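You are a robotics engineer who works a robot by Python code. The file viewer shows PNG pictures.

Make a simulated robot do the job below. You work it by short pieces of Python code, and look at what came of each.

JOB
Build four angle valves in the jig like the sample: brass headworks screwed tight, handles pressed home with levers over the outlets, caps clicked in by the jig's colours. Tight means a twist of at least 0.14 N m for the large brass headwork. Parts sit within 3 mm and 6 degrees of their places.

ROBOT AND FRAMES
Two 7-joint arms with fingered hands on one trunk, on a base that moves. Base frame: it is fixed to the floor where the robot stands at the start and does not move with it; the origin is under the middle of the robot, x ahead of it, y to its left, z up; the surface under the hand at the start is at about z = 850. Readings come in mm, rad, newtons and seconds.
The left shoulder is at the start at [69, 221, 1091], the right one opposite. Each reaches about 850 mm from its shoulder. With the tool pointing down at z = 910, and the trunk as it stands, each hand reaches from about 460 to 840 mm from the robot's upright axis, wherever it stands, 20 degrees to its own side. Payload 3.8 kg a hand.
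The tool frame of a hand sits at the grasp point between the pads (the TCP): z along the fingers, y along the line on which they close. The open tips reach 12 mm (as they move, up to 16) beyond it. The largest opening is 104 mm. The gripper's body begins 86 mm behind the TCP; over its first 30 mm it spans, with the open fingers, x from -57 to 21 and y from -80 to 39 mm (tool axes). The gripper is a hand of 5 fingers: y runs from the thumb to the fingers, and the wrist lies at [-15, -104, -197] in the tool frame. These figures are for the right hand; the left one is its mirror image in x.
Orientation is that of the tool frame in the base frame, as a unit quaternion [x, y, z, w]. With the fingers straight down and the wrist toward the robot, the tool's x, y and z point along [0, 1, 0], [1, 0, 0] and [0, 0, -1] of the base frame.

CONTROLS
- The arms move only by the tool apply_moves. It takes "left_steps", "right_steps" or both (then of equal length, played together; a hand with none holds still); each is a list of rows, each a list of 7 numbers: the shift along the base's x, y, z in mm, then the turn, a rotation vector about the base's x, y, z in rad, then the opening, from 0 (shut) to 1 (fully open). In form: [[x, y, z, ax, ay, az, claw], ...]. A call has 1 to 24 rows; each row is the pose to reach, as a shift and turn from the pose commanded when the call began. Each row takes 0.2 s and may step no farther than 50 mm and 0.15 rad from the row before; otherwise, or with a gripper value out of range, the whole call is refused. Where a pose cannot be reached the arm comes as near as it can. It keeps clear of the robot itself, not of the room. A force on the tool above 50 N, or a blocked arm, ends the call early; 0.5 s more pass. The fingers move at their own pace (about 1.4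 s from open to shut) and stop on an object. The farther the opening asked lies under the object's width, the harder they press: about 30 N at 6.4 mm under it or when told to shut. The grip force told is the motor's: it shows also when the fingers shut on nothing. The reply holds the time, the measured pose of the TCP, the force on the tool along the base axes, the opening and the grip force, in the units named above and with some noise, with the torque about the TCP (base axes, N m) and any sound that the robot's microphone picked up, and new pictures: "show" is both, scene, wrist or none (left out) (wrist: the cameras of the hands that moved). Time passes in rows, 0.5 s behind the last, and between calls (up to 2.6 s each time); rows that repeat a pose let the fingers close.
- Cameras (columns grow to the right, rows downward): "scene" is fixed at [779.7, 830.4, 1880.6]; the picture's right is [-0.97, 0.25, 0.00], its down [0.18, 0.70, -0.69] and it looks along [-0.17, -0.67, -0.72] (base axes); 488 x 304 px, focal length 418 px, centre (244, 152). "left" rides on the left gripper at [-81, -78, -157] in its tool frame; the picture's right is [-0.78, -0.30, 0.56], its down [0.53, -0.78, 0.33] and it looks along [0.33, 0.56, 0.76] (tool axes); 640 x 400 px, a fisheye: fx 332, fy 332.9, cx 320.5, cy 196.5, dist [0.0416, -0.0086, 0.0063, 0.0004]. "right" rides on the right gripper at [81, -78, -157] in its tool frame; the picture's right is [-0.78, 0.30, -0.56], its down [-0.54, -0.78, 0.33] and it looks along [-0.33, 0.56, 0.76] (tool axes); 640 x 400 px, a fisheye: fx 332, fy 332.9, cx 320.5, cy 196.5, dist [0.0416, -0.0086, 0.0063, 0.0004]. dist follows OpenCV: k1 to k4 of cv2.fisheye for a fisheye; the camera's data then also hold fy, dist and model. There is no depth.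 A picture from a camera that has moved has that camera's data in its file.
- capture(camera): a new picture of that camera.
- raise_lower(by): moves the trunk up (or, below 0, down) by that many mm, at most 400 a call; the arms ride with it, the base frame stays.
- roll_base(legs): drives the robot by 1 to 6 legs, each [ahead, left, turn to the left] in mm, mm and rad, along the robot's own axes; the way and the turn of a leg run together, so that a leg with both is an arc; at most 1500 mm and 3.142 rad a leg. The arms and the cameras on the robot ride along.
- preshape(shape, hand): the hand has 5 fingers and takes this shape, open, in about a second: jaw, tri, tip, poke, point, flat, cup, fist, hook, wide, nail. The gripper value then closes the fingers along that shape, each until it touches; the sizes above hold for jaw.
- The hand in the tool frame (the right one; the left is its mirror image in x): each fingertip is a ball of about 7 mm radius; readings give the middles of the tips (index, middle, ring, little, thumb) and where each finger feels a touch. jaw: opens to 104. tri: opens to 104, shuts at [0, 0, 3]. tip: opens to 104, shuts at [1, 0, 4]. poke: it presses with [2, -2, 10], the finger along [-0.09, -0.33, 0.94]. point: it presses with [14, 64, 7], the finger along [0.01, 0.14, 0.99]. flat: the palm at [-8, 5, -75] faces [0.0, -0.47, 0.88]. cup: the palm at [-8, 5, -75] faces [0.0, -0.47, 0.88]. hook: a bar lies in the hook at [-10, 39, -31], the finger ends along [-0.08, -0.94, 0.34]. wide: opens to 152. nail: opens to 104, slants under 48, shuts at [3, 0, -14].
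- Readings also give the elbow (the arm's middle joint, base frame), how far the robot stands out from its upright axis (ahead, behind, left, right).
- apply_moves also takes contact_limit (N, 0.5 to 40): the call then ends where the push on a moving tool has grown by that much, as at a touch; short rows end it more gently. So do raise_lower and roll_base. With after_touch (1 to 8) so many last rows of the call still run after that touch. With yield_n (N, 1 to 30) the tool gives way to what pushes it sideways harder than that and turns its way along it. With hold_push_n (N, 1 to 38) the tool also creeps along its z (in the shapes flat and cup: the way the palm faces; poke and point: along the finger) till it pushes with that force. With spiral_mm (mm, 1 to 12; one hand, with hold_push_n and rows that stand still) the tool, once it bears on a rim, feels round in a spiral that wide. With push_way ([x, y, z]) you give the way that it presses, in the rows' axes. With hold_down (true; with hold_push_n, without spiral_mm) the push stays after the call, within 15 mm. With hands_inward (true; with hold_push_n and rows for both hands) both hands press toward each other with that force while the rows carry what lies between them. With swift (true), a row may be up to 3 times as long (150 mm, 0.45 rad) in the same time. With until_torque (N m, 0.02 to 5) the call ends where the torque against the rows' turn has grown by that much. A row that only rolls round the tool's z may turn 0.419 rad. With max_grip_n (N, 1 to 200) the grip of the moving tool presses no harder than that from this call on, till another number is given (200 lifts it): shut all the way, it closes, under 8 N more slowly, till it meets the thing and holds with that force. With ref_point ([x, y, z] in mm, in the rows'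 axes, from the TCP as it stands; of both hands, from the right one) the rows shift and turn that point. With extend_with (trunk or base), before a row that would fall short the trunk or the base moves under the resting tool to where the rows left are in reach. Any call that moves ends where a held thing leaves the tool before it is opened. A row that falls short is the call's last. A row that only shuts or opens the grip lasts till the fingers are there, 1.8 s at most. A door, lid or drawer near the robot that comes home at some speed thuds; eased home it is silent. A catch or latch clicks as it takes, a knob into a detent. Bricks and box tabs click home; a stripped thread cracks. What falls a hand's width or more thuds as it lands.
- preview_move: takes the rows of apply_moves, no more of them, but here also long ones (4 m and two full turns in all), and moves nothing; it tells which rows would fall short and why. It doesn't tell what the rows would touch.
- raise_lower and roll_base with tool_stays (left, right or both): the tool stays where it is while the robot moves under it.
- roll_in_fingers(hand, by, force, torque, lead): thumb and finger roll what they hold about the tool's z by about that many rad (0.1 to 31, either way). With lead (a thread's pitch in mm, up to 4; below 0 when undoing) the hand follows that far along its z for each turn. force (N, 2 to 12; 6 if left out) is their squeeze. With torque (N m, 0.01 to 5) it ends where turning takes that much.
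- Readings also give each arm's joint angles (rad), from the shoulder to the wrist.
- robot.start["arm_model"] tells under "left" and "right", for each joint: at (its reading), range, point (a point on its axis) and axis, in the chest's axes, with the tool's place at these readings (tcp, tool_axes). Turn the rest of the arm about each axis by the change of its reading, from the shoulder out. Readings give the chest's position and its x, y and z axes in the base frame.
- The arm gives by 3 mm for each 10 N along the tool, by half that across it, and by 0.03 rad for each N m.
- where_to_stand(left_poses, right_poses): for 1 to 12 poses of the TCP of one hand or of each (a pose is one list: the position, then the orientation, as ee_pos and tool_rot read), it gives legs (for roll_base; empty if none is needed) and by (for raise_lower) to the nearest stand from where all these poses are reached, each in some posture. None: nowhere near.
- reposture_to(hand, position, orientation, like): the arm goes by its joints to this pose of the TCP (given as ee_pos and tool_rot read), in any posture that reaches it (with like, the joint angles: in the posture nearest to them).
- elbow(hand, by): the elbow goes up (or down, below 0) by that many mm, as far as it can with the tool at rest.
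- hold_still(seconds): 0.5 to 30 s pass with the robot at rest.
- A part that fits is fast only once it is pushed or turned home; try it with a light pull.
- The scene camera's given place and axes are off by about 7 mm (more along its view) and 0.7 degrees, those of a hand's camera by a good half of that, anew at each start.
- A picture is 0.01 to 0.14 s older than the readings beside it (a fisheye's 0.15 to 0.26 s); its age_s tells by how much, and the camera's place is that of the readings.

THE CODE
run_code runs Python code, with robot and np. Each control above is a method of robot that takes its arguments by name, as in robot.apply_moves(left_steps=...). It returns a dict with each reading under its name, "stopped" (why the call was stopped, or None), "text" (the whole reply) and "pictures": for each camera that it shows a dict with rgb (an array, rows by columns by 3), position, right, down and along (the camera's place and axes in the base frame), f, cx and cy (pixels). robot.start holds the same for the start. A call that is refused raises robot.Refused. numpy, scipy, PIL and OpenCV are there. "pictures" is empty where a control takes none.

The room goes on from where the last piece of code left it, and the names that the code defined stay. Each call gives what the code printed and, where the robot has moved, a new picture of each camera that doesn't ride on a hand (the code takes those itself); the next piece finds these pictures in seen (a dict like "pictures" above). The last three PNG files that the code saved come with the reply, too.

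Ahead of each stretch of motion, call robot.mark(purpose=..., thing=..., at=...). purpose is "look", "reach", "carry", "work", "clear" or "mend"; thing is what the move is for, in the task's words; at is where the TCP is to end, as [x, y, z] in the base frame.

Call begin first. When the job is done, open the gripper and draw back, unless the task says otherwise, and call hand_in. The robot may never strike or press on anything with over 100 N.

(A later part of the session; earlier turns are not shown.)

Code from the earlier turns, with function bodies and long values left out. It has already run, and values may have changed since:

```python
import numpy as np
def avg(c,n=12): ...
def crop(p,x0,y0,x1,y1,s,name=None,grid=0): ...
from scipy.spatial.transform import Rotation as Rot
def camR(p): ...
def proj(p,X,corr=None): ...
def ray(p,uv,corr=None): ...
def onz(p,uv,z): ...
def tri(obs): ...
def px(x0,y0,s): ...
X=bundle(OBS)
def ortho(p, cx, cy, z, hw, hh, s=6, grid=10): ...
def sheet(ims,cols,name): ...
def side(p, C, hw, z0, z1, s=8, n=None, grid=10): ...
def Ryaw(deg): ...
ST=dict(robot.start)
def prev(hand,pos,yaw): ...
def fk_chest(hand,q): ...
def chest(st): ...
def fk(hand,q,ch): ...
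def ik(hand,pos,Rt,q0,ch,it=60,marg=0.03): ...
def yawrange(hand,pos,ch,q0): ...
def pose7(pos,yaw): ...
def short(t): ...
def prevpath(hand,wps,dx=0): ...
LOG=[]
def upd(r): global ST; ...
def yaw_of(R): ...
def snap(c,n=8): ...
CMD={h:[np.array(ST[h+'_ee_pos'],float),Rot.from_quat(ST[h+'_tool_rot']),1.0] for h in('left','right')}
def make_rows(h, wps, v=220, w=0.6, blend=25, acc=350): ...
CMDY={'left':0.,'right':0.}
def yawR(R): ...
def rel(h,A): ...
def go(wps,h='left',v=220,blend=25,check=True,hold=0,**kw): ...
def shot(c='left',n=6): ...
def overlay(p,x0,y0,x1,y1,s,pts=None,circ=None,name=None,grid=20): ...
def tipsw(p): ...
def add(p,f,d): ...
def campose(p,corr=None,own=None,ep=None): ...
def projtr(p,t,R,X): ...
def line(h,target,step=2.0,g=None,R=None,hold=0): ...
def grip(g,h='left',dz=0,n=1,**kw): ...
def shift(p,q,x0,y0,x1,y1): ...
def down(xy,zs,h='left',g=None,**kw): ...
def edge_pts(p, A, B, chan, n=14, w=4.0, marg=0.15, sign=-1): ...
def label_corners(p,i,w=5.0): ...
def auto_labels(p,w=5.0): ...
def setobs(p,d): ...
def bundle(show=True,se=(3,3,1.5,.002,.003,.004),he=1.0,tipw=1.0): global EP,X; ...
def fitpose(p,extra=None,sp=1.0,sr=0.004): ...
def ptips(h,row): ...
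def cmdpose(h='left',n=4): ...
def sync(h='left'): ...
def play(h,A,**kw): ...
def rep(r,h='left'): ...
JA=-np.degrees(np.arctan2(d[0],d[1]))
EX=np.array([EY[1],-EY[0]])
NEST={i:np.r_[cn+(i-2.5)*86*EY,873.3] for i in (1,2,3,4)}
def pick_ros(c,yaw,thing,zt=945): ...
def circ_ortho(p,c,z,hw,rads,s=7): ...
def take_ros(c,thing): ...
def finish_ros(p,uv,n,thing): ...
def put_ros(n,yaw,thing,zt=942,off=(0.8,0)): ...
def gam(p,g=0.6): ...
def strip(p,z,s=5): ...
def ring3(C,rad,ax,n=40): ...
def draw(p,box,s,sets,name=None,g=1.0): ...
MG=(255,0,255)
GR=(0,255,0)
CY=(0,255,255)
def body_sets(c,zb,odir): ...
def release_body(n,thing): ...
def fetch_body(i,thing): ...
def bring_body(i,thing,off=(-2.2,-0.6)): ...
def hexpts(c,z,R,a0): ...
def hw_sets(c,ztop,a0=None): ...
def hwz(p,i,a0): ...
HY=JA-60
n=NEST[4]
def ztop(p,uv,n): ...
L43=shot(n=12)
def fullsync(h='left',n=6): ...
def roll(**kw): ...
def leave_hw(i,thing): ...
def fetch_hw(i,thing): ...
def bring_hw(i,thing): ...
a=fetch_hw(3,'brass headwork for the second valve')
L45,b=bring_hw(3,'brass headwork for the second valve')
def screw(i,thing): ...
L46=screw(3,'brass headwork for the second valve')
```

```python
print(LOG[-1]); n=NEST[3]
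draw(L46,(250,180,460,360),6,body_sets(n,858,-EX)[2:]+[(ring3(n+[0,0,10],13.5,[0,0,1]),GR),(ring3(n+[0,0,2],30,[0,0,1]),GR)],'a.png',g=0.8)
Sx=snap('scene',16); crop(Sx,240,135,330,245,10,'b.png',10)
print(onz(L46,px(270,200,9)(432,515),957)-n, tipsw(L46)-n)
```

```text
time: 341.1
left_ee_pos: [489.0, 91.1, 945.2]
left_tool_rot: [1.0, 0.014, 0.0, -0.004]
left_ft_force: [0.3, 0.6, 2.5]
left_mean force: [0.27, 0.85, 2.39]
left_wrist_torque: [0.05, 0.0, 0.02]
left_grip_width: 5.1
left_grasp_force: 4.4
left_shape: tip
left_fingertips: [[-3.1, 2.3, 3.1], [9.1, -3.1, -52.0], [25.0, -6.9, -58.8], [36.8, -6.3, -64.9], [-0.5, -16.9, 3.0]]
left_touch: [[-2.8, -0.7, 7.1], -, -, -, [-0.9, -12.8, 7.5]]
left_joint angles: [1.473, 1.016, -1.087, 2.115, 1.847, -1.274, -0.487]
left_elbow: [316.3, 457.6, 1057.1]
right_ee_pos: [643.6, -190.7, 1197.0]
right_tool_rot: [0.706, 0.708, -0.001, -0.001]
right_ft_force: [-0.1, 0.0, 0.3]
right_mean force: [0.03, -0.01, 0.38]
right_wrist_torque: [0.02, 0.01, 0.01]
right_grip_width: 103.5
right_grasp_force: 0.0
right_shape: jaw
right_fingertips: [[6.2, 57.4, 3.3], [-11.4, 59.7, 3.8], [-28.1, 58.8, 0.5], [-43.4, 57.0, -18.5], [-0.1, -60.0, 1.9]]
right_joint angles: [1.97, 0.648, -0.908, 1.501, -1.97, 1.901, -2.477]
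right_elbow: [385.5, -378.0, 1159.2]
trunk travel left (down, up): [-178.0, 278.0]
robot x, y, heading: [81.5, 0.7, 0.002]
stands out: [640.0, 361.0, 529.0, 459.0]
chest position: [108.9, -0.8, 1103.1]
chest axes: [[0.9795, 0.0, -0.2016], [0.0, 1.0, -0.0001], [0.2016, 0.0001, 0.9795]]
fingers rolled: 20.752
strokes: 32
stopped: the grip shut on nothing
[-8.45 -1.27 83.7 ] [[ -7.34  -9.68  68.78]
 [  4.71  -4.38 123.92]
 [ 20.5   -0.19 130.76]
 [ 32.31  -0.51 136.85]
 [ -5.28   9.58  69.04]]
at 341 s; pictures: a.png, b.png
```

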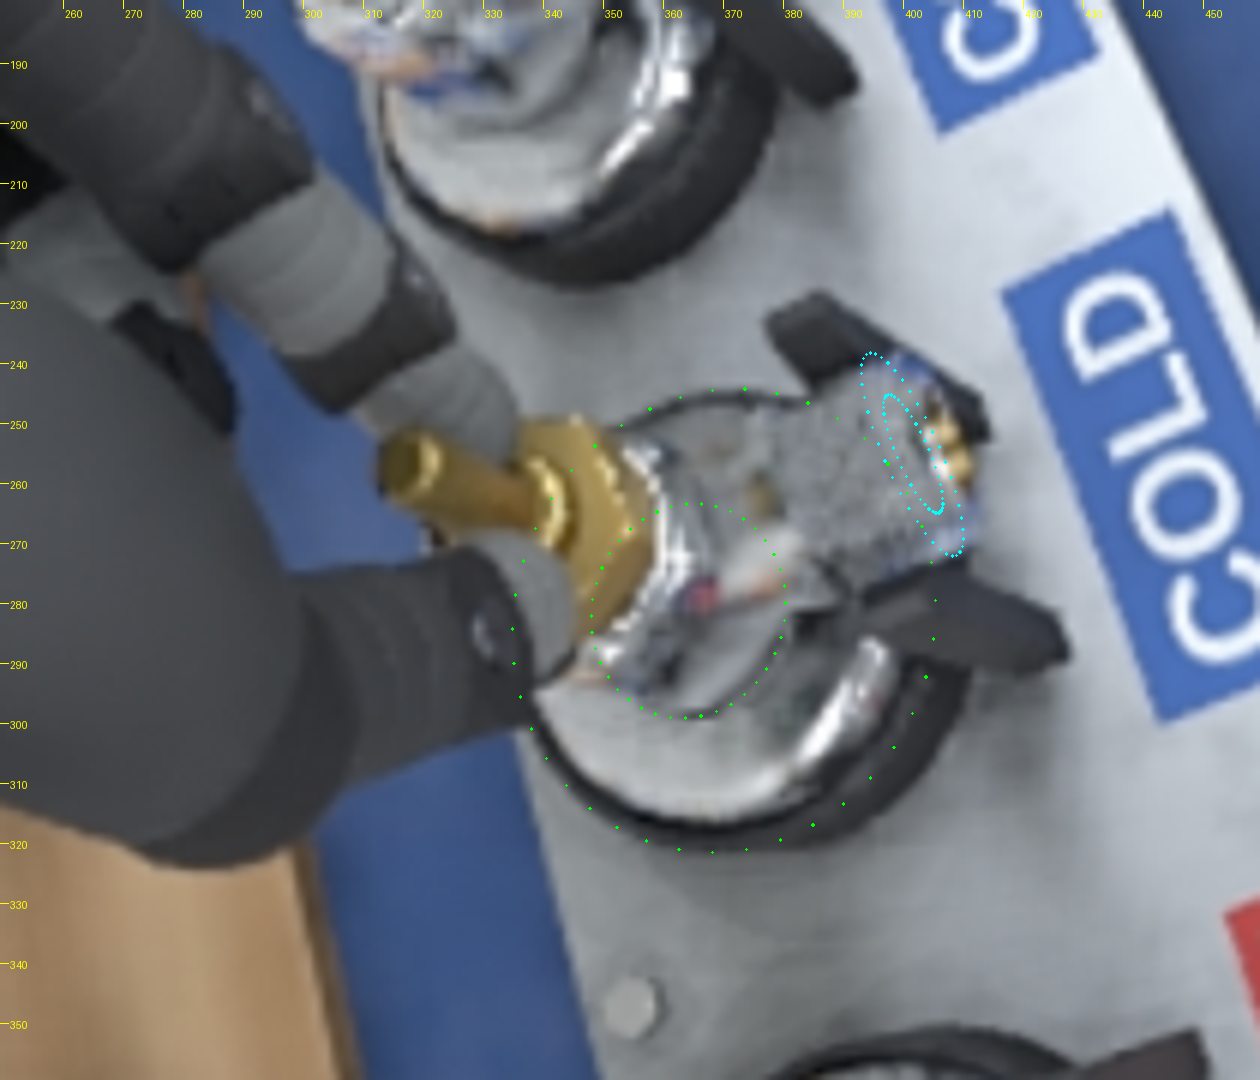

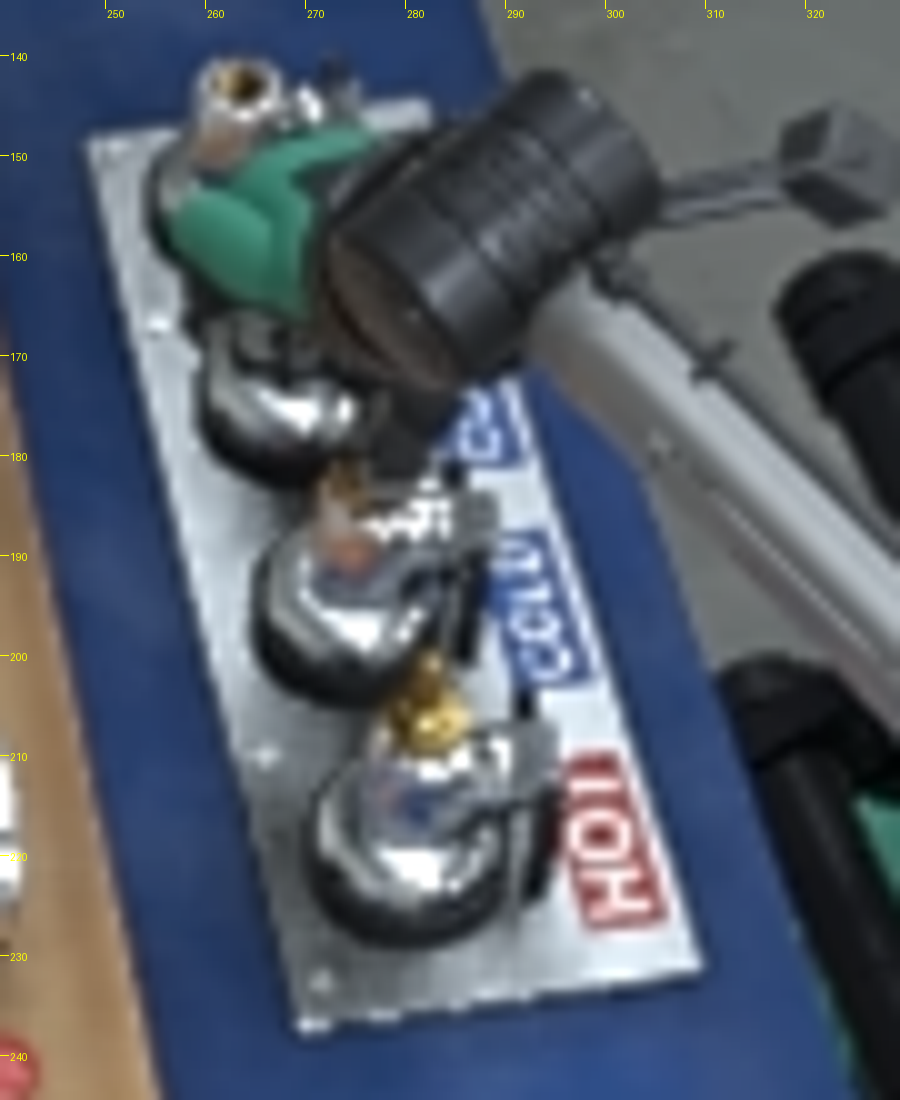

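```python
p0=CMD['left'][0].copy(); y0=CMDY['left']; R=Ryaw(y0); g0=0.0
robot.mark(purpose='mend',thing='brass headwork for the second valve',at=[n[0],n[1],946])
A=[(p0+[2,0,0.3],R,g0),(p0+[4.5,0,0.5],R,g0),(p0+[6.3,0,0.6],R,g0),(p0+[6.3,0,0.6],R,0.36),(np.array([n[0]+1,n[1]-3,946]),R,0.36),(np.array([n[0],n[1],946.5]),R,0.36),(np.array([n[0],n[1],946.5]),R,0.36)]
r=play('left',A,max_grip_n=5)
L47=shot(n=14); setobs(L47,auto_labels(L47)); fitpose(L47); zt=957.3
draw(L47,(280,200,430,320),8,hw_sets(n,zt,JA+30)[:1]+[(ring3([n[0],n[1],zt-25],12.6,[0,0,1]),CY),(ring3([n[0],n[1],923.5],12.5,[0,0,1]),MG)]+body_sets(n,858,-EX)[2:],'a.png',g=0.8)
sheet([circ_ortho(L47,n,932.5,25,[12.6],16)],1,'b.png')
```

```text
t 343.7 | cmd [493.3  98.4 946.5] pos [492.6, 98.2, 946.4] yaw -88.2 tilt [-0.3 -0.7] F [-0.2, 0.0, -0.1] T [-0.03, 0.01, -0.03] w 39.6 gf 0.0
fitpose n 14 [ 0.1  -0.2   0.39] [-0.04  0.    0.01] rms 0.19
at 344 s; pictures: scene, a.png, b.png
```

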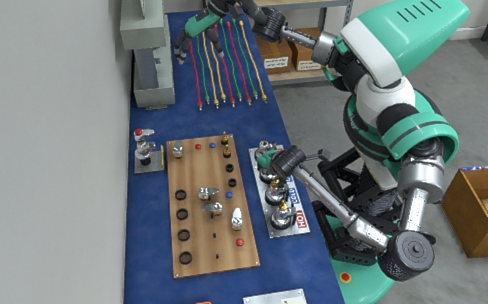

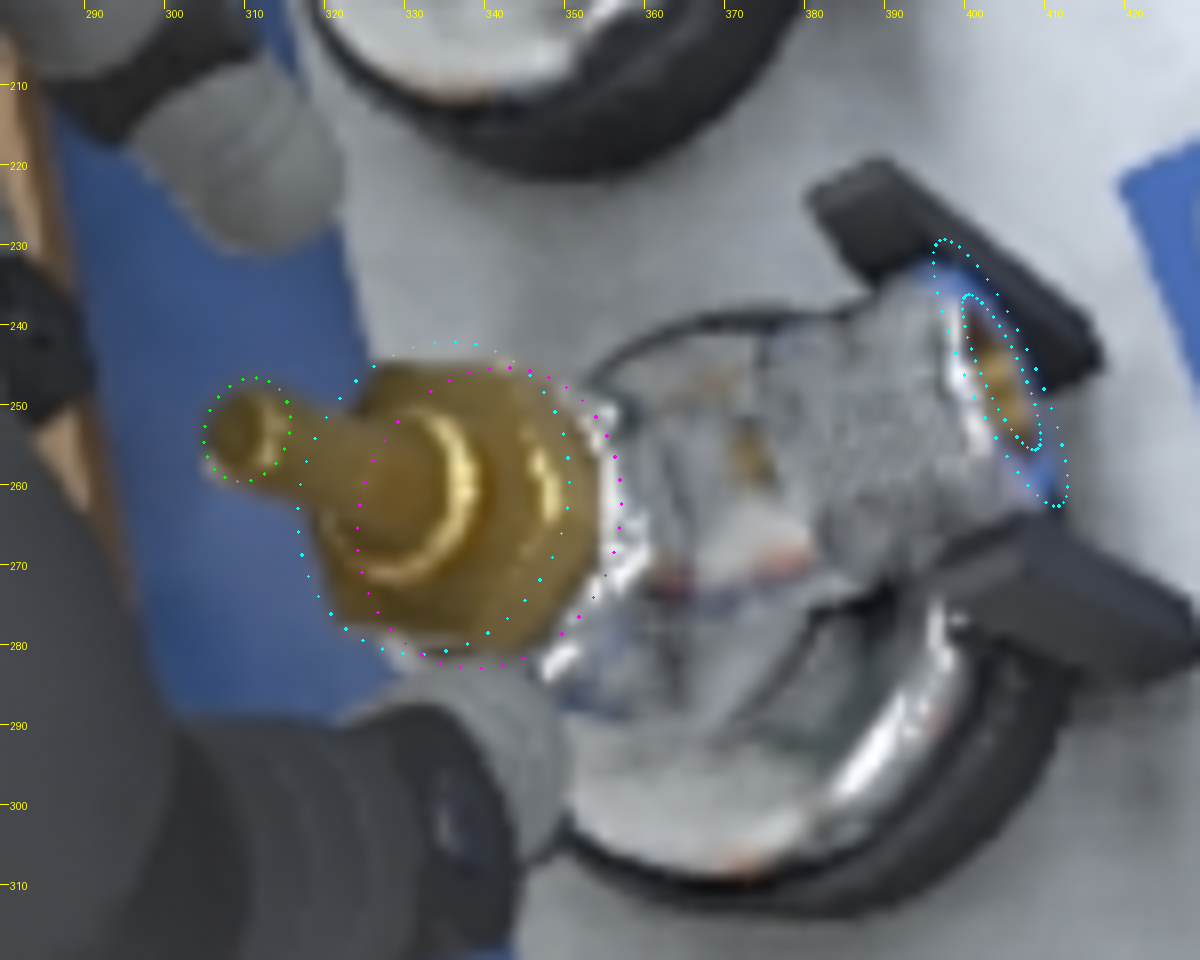

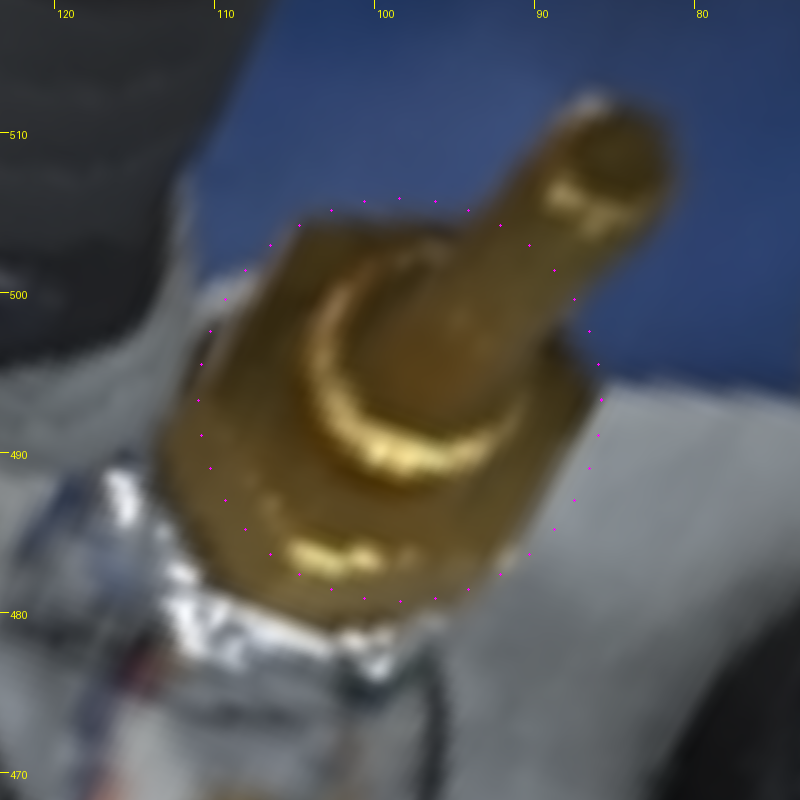

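```python
def resync(h='left'):
    CMD[h][1]=Rot.from_quat(ST[h+'_tool_rot']); CMDY[h]=yawR(CMD[h][1]); sync(h)
resync()
robot.mark(purpose='work',thing='brass headwork for the second valve',at=[n[0],n[1],933.5])
c=n[:2]+[0,0.2]
go([([c[0],c[1],945],-57.5,0.34)],v=120,blend=0)
r=down(c,[942,938,935,933.5],contact_limit=2); assert not r['stopped']
r=grip(0.0,max_grip_n=20,n=2); print(r['left_fingertips'])
L48=shot(n=10); setobs(L48,auto_labels(L48)); fitpose(L48)
draw(L48,(270,200,400,310),8,hw_sets(n,957.3,JA+30)[:1],'a.png',g=0.8)
```

```text
t 345.3 | cmd [493.3  98.6 945. ] pos [494.3, 98.4, 945.8] yaw -57.5 tilt [ 0.1 -0.1] F [1.1, 0.0, 0.3] T [-0.01, 0.01, -0.03] w 37.9 gf 0.0
t 346.4 | cmd [493.3  98.6 933.5] pos [494.0, 98.5, 934.6] yaw -57.6 tilt [-0.   0.1] F [0.9, 0.3, -0.3] T [-0.01, 0.02, -0.04] w 37.9 gf 0.0
t 348.4 | cmd [493.3  98.6 933.5] pos [493.9, 98.5, 934.3] yaw -57.7 tilt [0.1 0. ] F [-0.14, -0.06, 0.1] T [-0.01, 0.01, 0.0] w 17.0 gf 20.2
   > left_touch: [[-0.5, 11.9, 4.1], -, -, -, [-1.4, -10.9, 2.0]]
[[-0.8, 15.2, 4.0], [7.8, -2.6, -54.0], [25.0, -7.2, -62.4], [35.9, -8.5, -67.4], [-0.1, -16.3, 1.2]]
fitpose n 12 [ 0.35  1.09 -0.17] [ 0.   -0.08  0.01] rms 0.19
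at 348 s; pictures: scene, a.png
```

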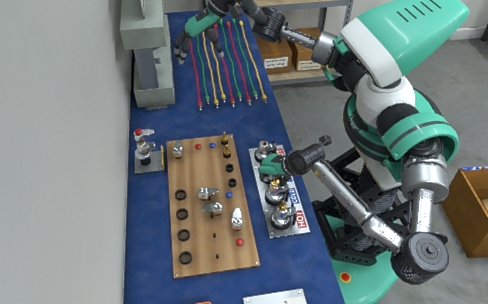

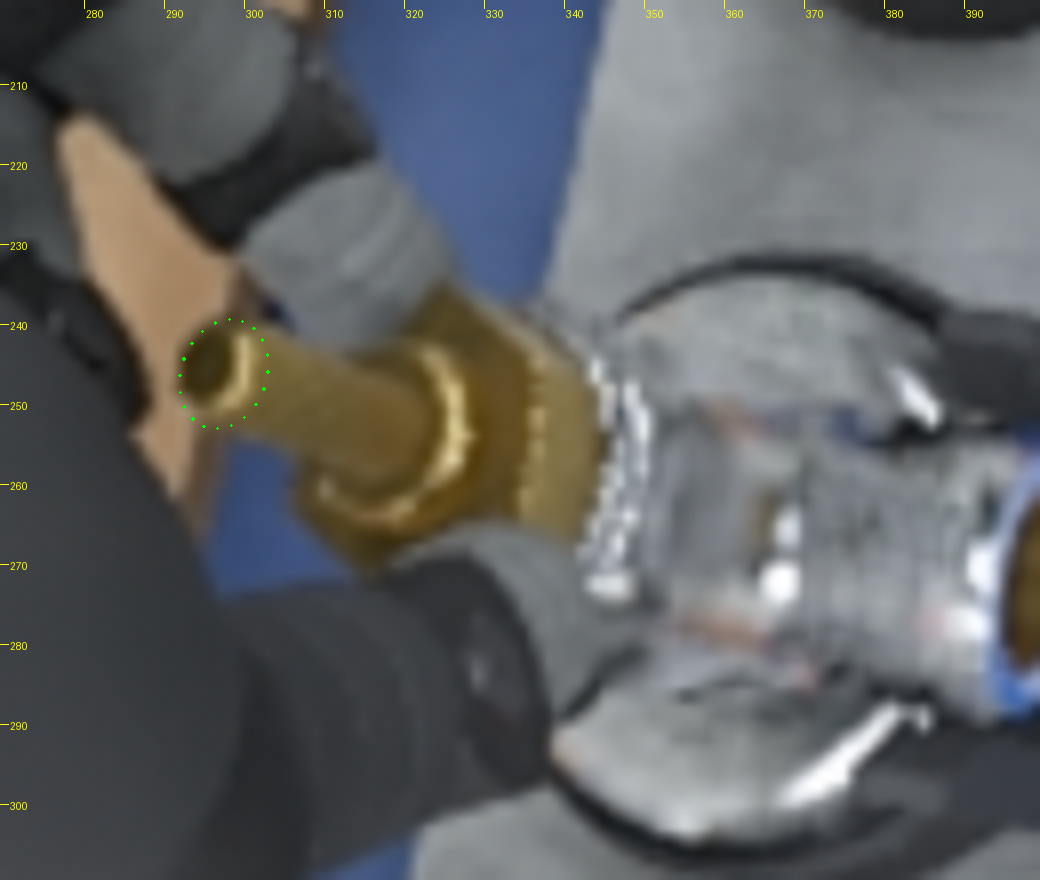

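```python
def twist(total=1.2,step=0.05,tq=0.2,dz=-0.6):
    p0=CMD['left'][0].copy(); y0=CMDY['left']; N=int(round(total/step))
    A=[(p0+[0,0,dz*min(1,k/3)],Ryaw(y0-np.degrees(step*k)),0.0) for k in range(1,N+1)]
    r=upd(robot.apply_moves(left_steps=rel('left',A),until_torque=tq)); LOG.append(r['text']); CMD['left'][2]=0.0; fullsync(); rep(r); return r
r=twist()
L49=shot(n=10); setobs(L49,auto_labels(L49)); fitpose(L49)
draw(L49,(270,200,400,310),8,hw_sets(n,957.3,JA+30)[:1],'a.png',g=0.8)
```

```text
yaw cmd -79.2 meas -78.7 tilt [-0.43 -0.08]
[493.91  98.01 933.91]
t 350.9 | cmd [493.9  98.  933.9] pos [492.9, 96.6, 934.5] yaw -78.7 tilt [-0.1 -0.1] F [0.1, -2.1, 1.2] T [0.01, -0.05, 0.22] w 17.0 gf 19.9
   STOP stopped in row 9 (left hand): the torque grew by the amount asked; the commanded pose is now the measured one
   > left_touch: [[-0.4, 11.7, 4.4], -, -, -, [-4.2, -10.4, 2.5]]
fitpose n 14 [-0.17  0.53  0.25] [ 0.07  0.05 -0.05] rms 0.14
at 351 s; pictures: scene, a.png
```

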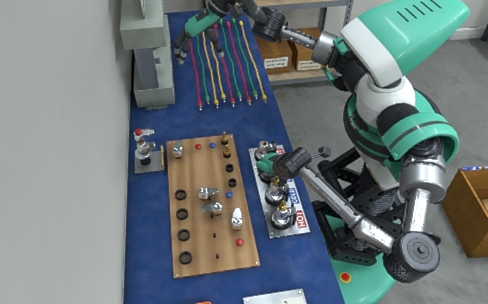

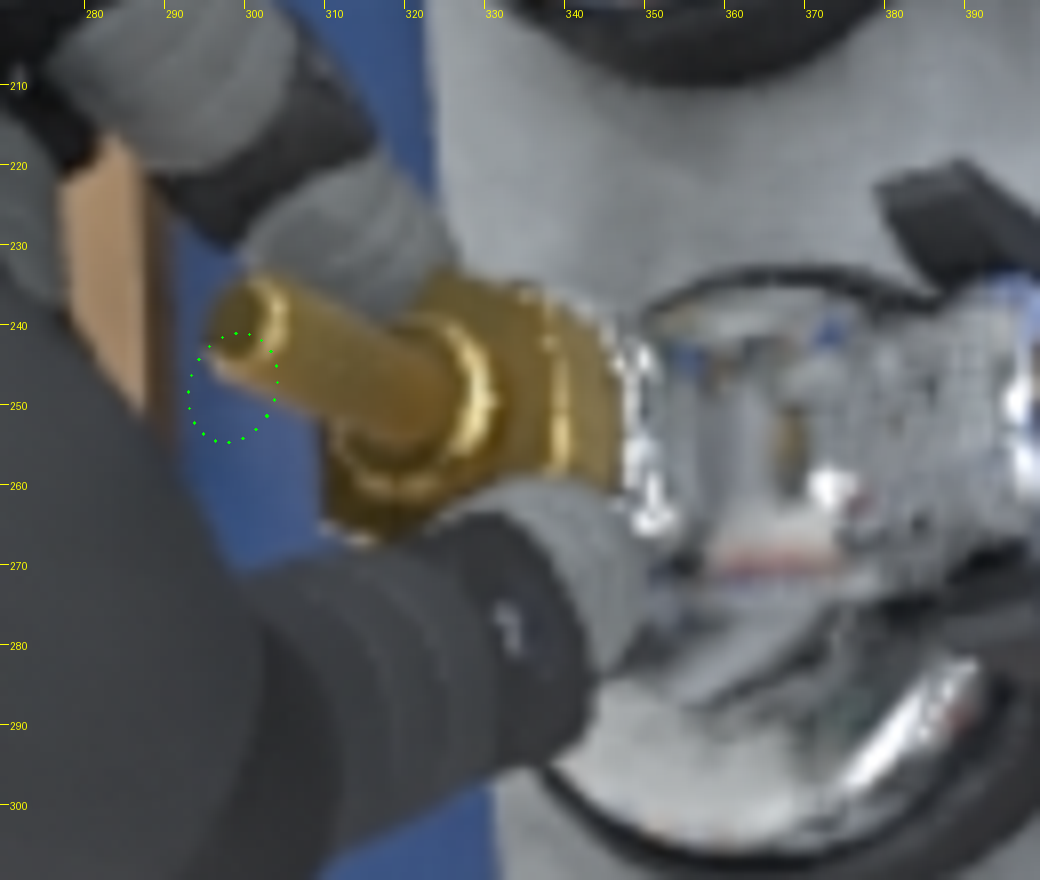

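```python
def untwist(i):
    n=NEST[i]; y=CMDY['left']; p=np.array([n[0],n[1],CMD['left'][0][2]])
    play('left',[(p,Ryaw(y+4),0.0),(p,Ryaw(y+8),0.0),(p,Ryaw(y+8),0.33)],max_grip_n=10)
robot.mark(purpose='clear',thing='brass headwork for the second valve',at=[n[0],n[1],978])
untwist(3)
L50=leave_hw(3,'brass headwork for the second valve')
resync()
a=fetch_hw(2,'brass headwork for the third valve'); L51,b=bring_hw(2,'brass headwork for the third valve'); a.save('c.png'); b.save('b.png')
```

```text
t 352.7 | cmd [493.3  98.4 933.9] pos [493.0, 98.6, 934.5] yaw -71.0 tilt [-0.1 -0.1] F [1.2, 0.0, 0.1] T [-0.01, 0.0, 0.03] w 34.3 gf 0.1
t 353.9 | cmd [493.3  98.4 978. ] pos [492.7, 97.8, 978.6] yaw -71.0 tilt [-0.1 -0.1] F [-0.4, -0.8, -0.2] T [0.01, -0.01, -0.03] w 34.3 gf 0.1
fitpose n 14 [ 0.04 -0.62 -0.49] [-0.11 -0.01  0.04] rms 0.17
t 356.6 | cmd [ 595.4 -108.9  922. ] pos [594.7, -108.9, 922.1] yaw -64.7 tilt [0.2 0.3] F [0.0, -0.7, 0.1] T [0.02, 0.03, 0.0] w 34.3 gf 0.1
t 358.8 | cmd [ 595.4 -108.9  882.2] pos [595.5, -109.1, 883.2] yaw -64.6 tilt [0.2 0.3] F [-0.1, -0.4, 0.0] T [0.01, 0.0, -0.03] w 34.3 gf 0.1
t 360.3 | cmd [ 595.4 -108.9  882.2] pos [595.3, -109.4, 883.3] yaw -64.7 tilt [0.3 0.3] F [0.01, -0.09, -0.04] T [0.0, -0.01, 0.02] w 17.0 gf 10.2
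   > left_touch: [[0.3, 9.6, 4.0], -, -, -, [0.7, -12.4, 3.3]]
t 361.8 | cmd [ 595.4 -108.9  912. ] pos [595.0, -109.2, 910.8] yaw -64.6 tilt [0.  0.4] F [0.2, 0.4, -0.6] T [-0.01, 0.01, 0.03] w 17.0 gf 10.2
   > left_touch: [[-0.5, 9.6, 3.1], -, -, -, [0.4, -12.7, 3.5]]
t 364.2 | cmd [486.7  13.4 955. ] pos [487.9, 14.4, 955.9] yaw -64.6 tilt [-0.1  0.2] F [0.9, 0.3, -0.7] T [0.01, -0.04, 0.01] w 17.0 gf 9.4
   > left_touch: [[0.6, 9.0, 3.6], -, -, -, [-0.4, -13.3, 3.1]]
t 366.9 | cmd [486.8  13.4 937.8] pos [487.1, 12.3, 938.1] yaw -64.6 tilt [-0.1  0.2] F [0.6, -0.6, 1.2] T [-0.01, -0.03, -0.02] w 16.8 gf 9.7
   STOP stopped in row 11 (left hand): the force on the tool changed by as much as was asked; the commanded pose now lies on the row's line, as far along as the tool got
   > left_touch: [[-1.2, 9.1, 4.2], -, -, -, [-0.6, -13.2, 3.6]]
fitpose n 10 [-0.22  0.02 -0.28] [0.04 0.07 0.09] rms 0.21
at 367 s; pictures: scene, a.png, c.png, b.png
```

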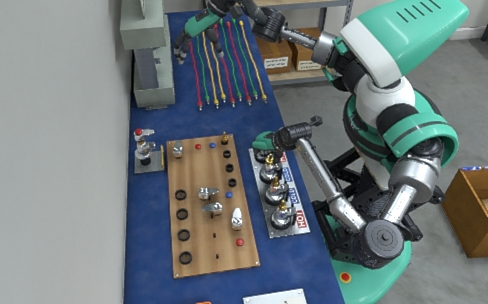

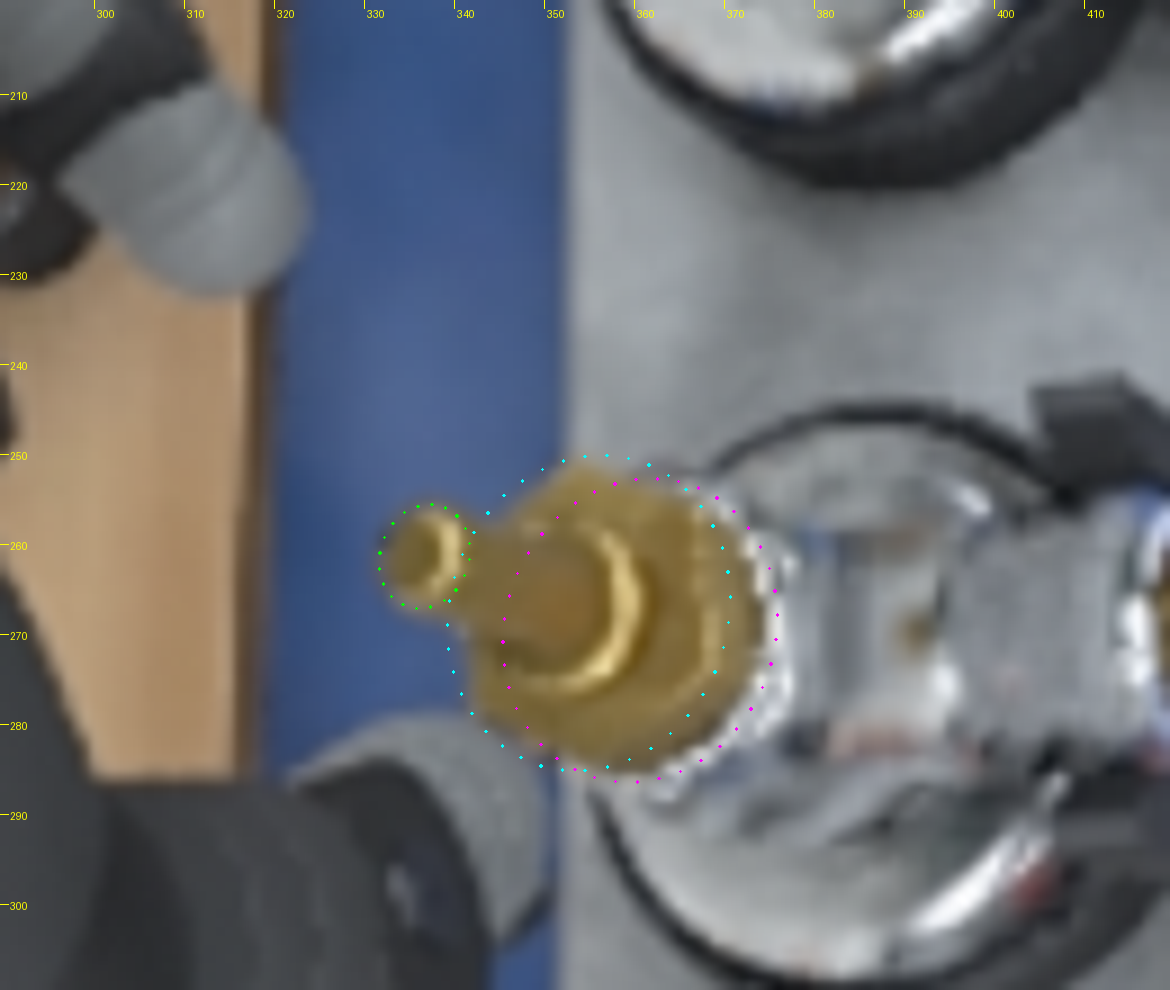

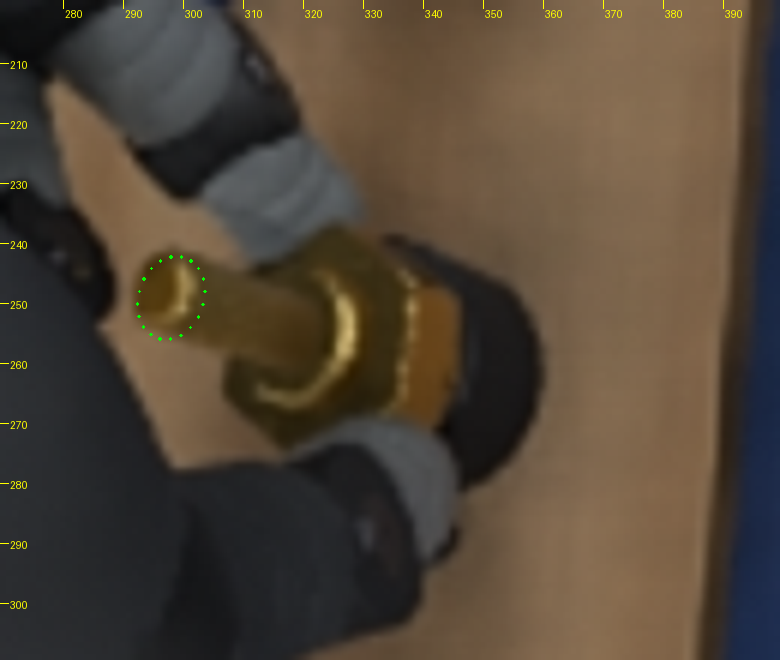

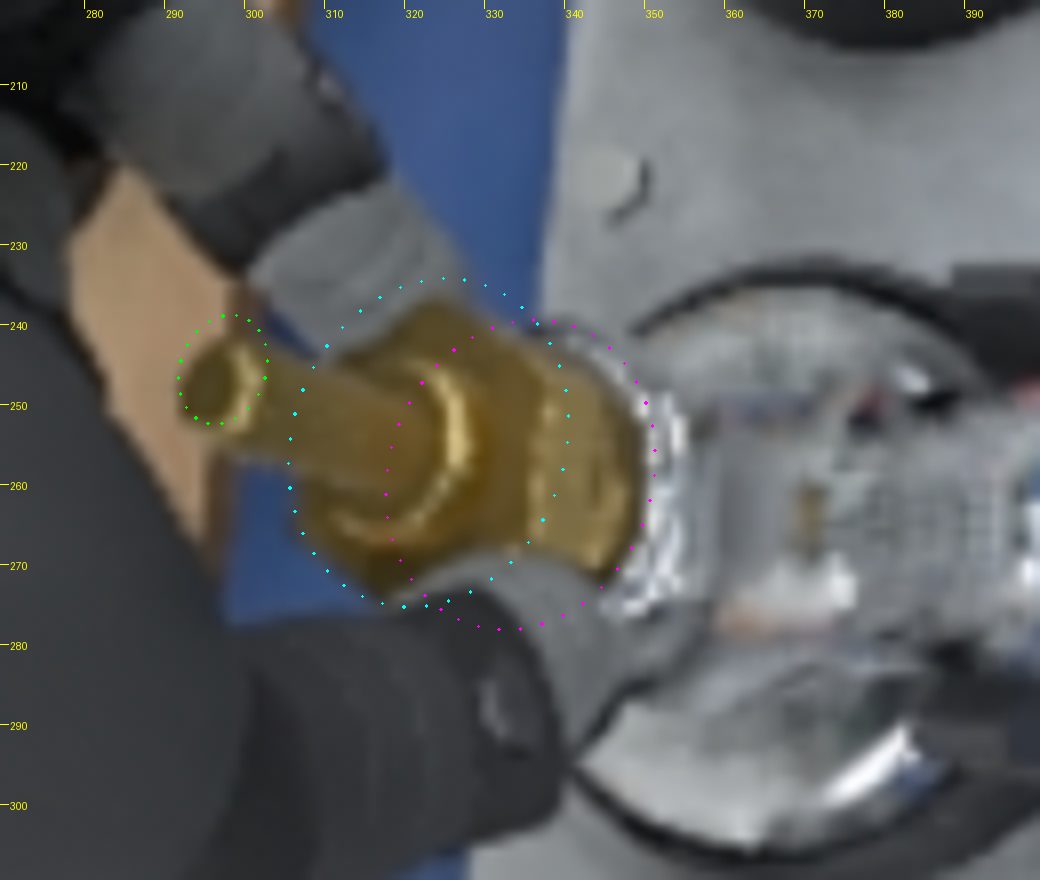

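```python
n=NEST[2]
robot.mark(purpose='work',thing='brass headwork for the third valve',at=[n[0],n[1],933.5])
def look_hw(i,zt,name='a.png'):
    n=NEST[i]; q=shot(n=12); setobs(q,auto_labels(q)); fitpose(q)
    draw(q,(270,200,400,310),8,hw_sets(n,zt,JA+30)[:1]+[(ring3([n[0],n[1],zt-25],12.6,[0,0,1]),CY),(ring3([n[0],n[1],923.5],12.5,[0,0,1]),MG)],name,g=0.8); return q
r=roll(by=6.28,force=6,torque=0.08,lead=2.2)
L52=look_hw(2,960.0)
print(ztop(L51,px(270,200,8)(221,387),n),ztop(L45,px(270,200,8)(218,374),NEST[3]))
```

```text
yaw cmd -44.3 meas -44.4 tilt [ 0.47 -0.24]
[494.75  16.03 937.02]
t 426.5 | cmd [494.8  16.  937. ] pos [494.2, 15.8, 937.5] yaw -44.4 tilt [0.4 0.2] F [-0.6, 0.1, 0.1] T [0.03, -0.03, 0.01] w 37.1 gf 0.1
   STOP it turns too hard, or the strokes slip, at about 0.05 N m
   > fingers rolled: 6.196
   > strokes: 11
fitpose n 8 [ 0.31  1.19 -0.71] [ 0.25 -0.05 -1.52] rms 0.29
(np.float64(961.4340773809955), array([0.37, 1.09])) (np.float64(962.8758396768962), array([0.14, 0.41]))
at 427 s; pictures: scene, a.png
```

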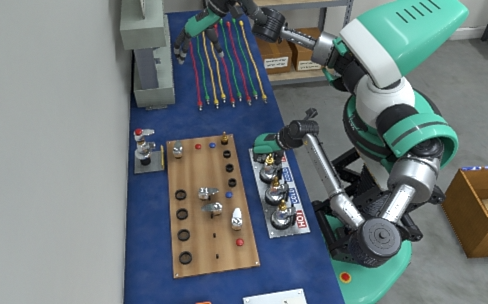

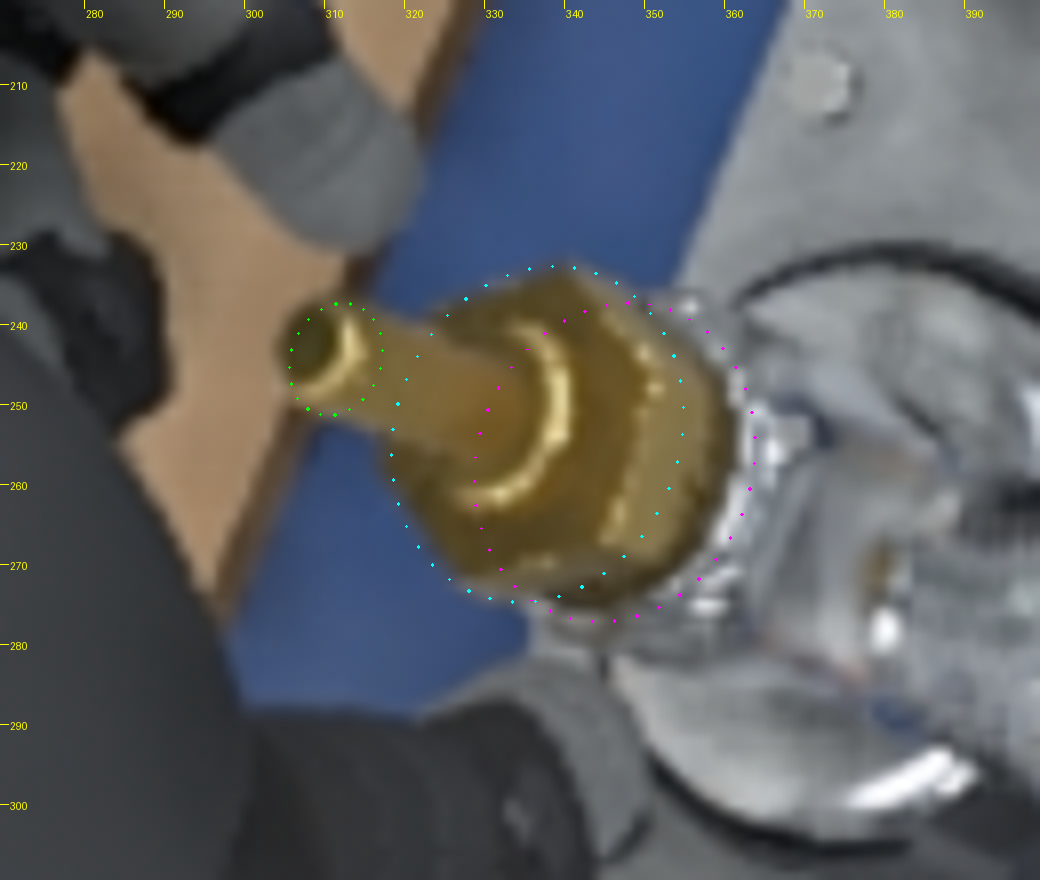

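```python
print(LOG[-1][-400:]); print(ztop(L52,px(270,200,8)(322,350),n))
sheet([circ_ortho(L52,n,936.5,25,[12.6],16)],1,'b.png')
p0,r0,_=CMD['left']; y0=CMDY['left']
for ys in ([0,30,60,75,90],[0,-60,-120,-150,-180,-200]):
    rows=[list(np.array([n[0],n[1],937])-p0)+[0,0,float(np.radians(y-y0)),0.3] for y in ys]
    print(robot.preview_move(left_steps=rows)['text'][:300])
```

```text
1.904, -2.477]
right_elbow: [387.9, -378.9, 1159.8]
trunk travel left (down, up): [-176.0, 280.0]
robot x, y, heading: [81.5, 0.7, 0.002]
stands out: [640.0, 361.0, 475.0, 458.0]
chest position: [109.2, 0.2, 1101.4]
chest axes: [[0.9789, 0.0, -0.2041], [0.0, 1.0, 0.0001], [0.2041, -0.0001, 0.9789]]
fingers rolled: 6.196
strokes: 11
stopped: it turns too hard, or the strokes slip, at about 0.05 N m
(np.float64(961.6808494848107), array([-0.01, -0.25]))
every row is in reach
left fingertips at the last pose, as now bent (base frame): [[487.0, 39.0, 933.0], [478.0, 9.0, 984.0], [462.0, 6.0, 993.0], [450.0, 5.0, 999.0], [487.0, -14.0, 934.0]]
every row is in reach
left fingertips at the last pose, as now bent (base frame): [[462.0, 22.0, 933.0], [488.0, 4.0, 984.0], [485.0, -12.0, 993.0], [482.0, -24.0, 999.0], [512.0, 4.0, 934.0]]
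at 427 s; pictures: scene, b.png
```

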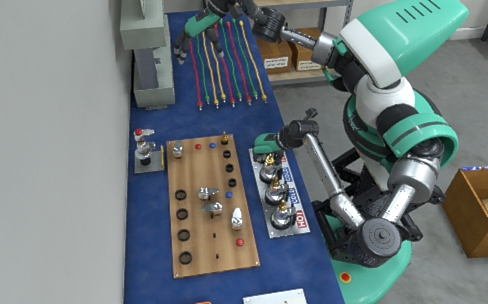

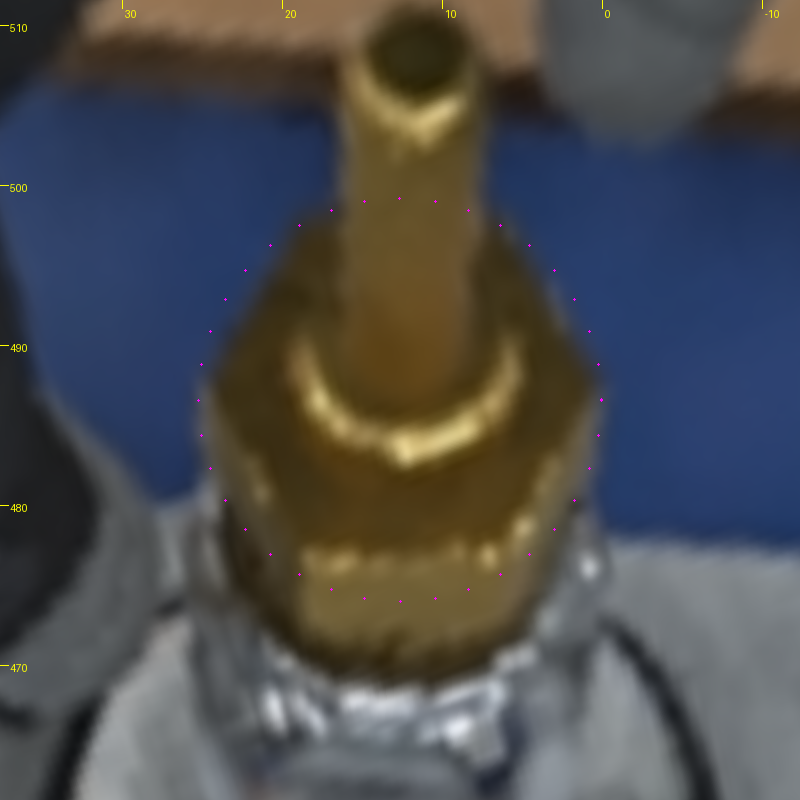

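```python
def turn_rows(p,y0,y1,g,step=0.3,p1=None):
    N=max(2,int(np.ceil(abs(np.radians(y1-y0))/step))+1); k=np.arange(1,N+1)/N
    w=np.ones(N); w[0]=w[-1]=0.5; k=np.cumsum(w)/w.sum()
    p1=p if p1 is None else p1
    return [(np.array(p)+(np.array(p1)-p)*a,y0+(y1-y0)*a,g) for a in k]
def yawcall(A,**kw):
    # rows given as (position, yaw, grip); any size of turn about the vertical
    p0,r0,_=CMD['left']; y0=CMDY['left']; rows=[]
    fix=(Ryaw(y0)*r0.inv())
    for p,y,g in A:
        d=np.radians(y-y0)
        rv=(Ryaw(y)*r0.inv()).as_rotvec() if abs(d)<2.9 else None
        if rv is None:
            rv=(Ryaw(y)*r0.inv()).as_rotvec(); a=np.linalg.norm(rv)
            if np.sign(rv[2])!=np.sign(d): rv=rv/a*(a-2*np.pi)
        rows.append([float(x) for x in list(p-p0)+list(rv)+[g]])
    r=upd(robot.apply_moves(left_steps=rows,**kw)); LOG.append(r['text'])
    CMD['left']=[np.array(A[-1][0],float),Ryaw(A[-1][1]),float(A[-1][2])]; CMDY['left']=A[-1][1]
    if r['stopped']: fullsync()
    elif 'hold_push_n' in kw: sync()
    rep(r); return r
resync()
robot.mark(purpose='mend',thing='brass headwork for the third valve',at=[n[0],n[1],937.1])
P=np.array([n[0],n[1],937.1])
r=go([(P,-35,0.35)],v=80,blend=0)
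r=yawcall(turn_rows(P,-35,60,0.35)+[(P,60,0.35)])
r=grip(0.0,max_grip_n=10)
robot.mark(purpose='work',thing='brass headwork for the third valve',at=[n[0],n[1],933.5])
r=yawcall(turn_rows(P,60,-120,0.0,step=0.25),hold_push_n=3,until_torque=0.1)
L53=look_hw(2,960.5)
```

```text
t 427.5 | cmd [486.6  12.7 937.1] pos [487.0, 12.3, 937.4] yaw -34.8 tilt [-0.1  0.1] F [0.4, 0.0, -0.1] T [-0.01, -0.02, -0.02] w 36.2 gf 0.1
t 429.6 | cmd [486.6  12.7 937.1] pos [486.8, 12.3, 937.6] yaw 60.2 tilt [-0.3 -0.1] F [-0.3, 0.0, 0.7] T [-0.01, 0.04, -0.01] w 35.9 gf 0.0
t 431.2 | cmd [486.6  12.7 937.1] pos [486.3, 13.1, 937.8] yaw 60.1 tilt [-0.1 -0.1] F [0.23, 0.21, -0.11] T [0.02, -0.01, 0.02] w 16.0 gf 10.2
   > left_touch: [[0.5, 9.3, 4.6], -, -, -, [-0.5, -12.8, 2.0]]
t 434.4 | cmd [487.   13.4 933.9] pos [487.0, 14.2, 935.0] yaw -119.9 tilt [ 0.4 -0.2] F [-0.3, -2.8, 2.9] T [-0.03, 0.0, 0.04] w 15.6 gf 10.2
   > left_touch: [[-1.5, 9.8, 4.8], -, -, -, [-1.0, -12.3, 2.4]]
fitpose n 13 [-1.2  -0.08 -0.89] [-0.01  0.21  1.23] rms 1.34
at 434 s; pictures: scene, a.png
```

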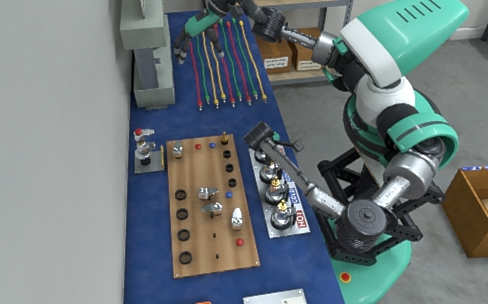

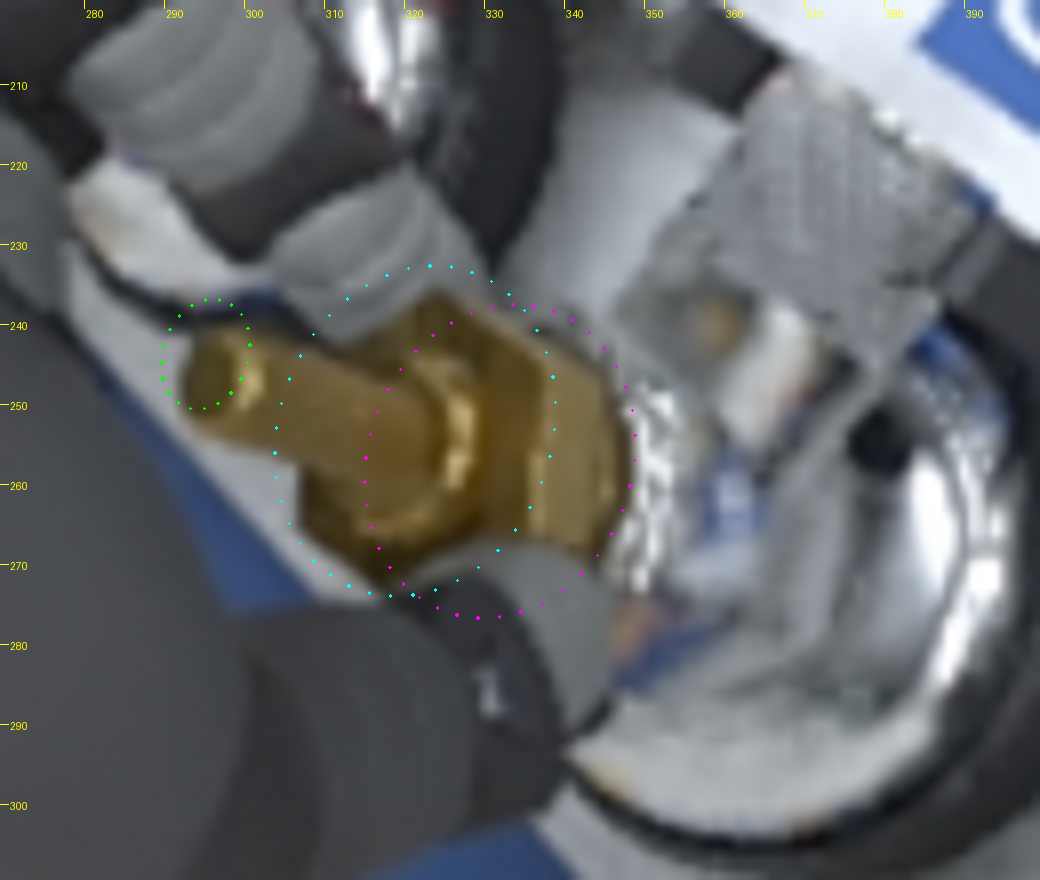

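```python
PC=np.array([-0.5,-1.2,0])
def axis_rows(n,z,y0,y1,g,step,z1=None):
    rows=turn_rows(np.array([n[0],n[1],z]),y0,y1,g,step,None if z1 is None else np.array([n[0],n[1],z1]))
    return [(p-Ryaw(y).apply(PC),y,g) for p,y,g in rows]
def regrip(i,z,ya,force=10):
    n=NEST[i]; p=CMD['left'][0].copy(); y=CMDY['left']
    A=[(np.r_[p[:2],z],y,0.34)]+axis_rows(n,z,y,ya,0.34,0.38); A+=[(A[-1][0],ya,0.34),(A[-1][0],ya,0.0)]
    r=yawcall(A,max_grip_n=force); assert 13<r['left_grip_width']<21 and not r['stopped']
def stroke(i,yb,tq=0.1):
    n=NEST[i]; return yawcall(axis_rows(n,CMD['left'][0][2],CMDY['left'],yb,0.0,0.25),hold_push_n=2.5,until_torque=tq)
z=935.3
for k in range(3):
    regrip(2,z,60); r=stroke(2,-120)
    z=max(CMD['left'][0][2]+1.2,932.8); print('next z',z)
    if r['stopped']: break
L54=look_hw(2,957.3)
```

```text
Traceback (most recent call last):
  File "code79", line 14, in <module>
    regrip(2,z,60); r=stroke(2,-120)
    ~~~~~~^^^^^^^^
  File "code79", line 9, in regrip
    r=yawcall(A,max_grip_n=force); assert 13<r['left_grip_width']<21 and not r['stopped']
  File "code78", line 18, in yawcall
    r=upd(robot.apply_moves(left_steps=rows,**kw)); LOG.append(r['text'])
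          ~~~~~~~~~~~~~~~~~^^^^^^^^^^^^^^^^^^^^^^
Refused: row 2 steps farther than a row can; nothing moved
at 434 s; pictures: scene
```

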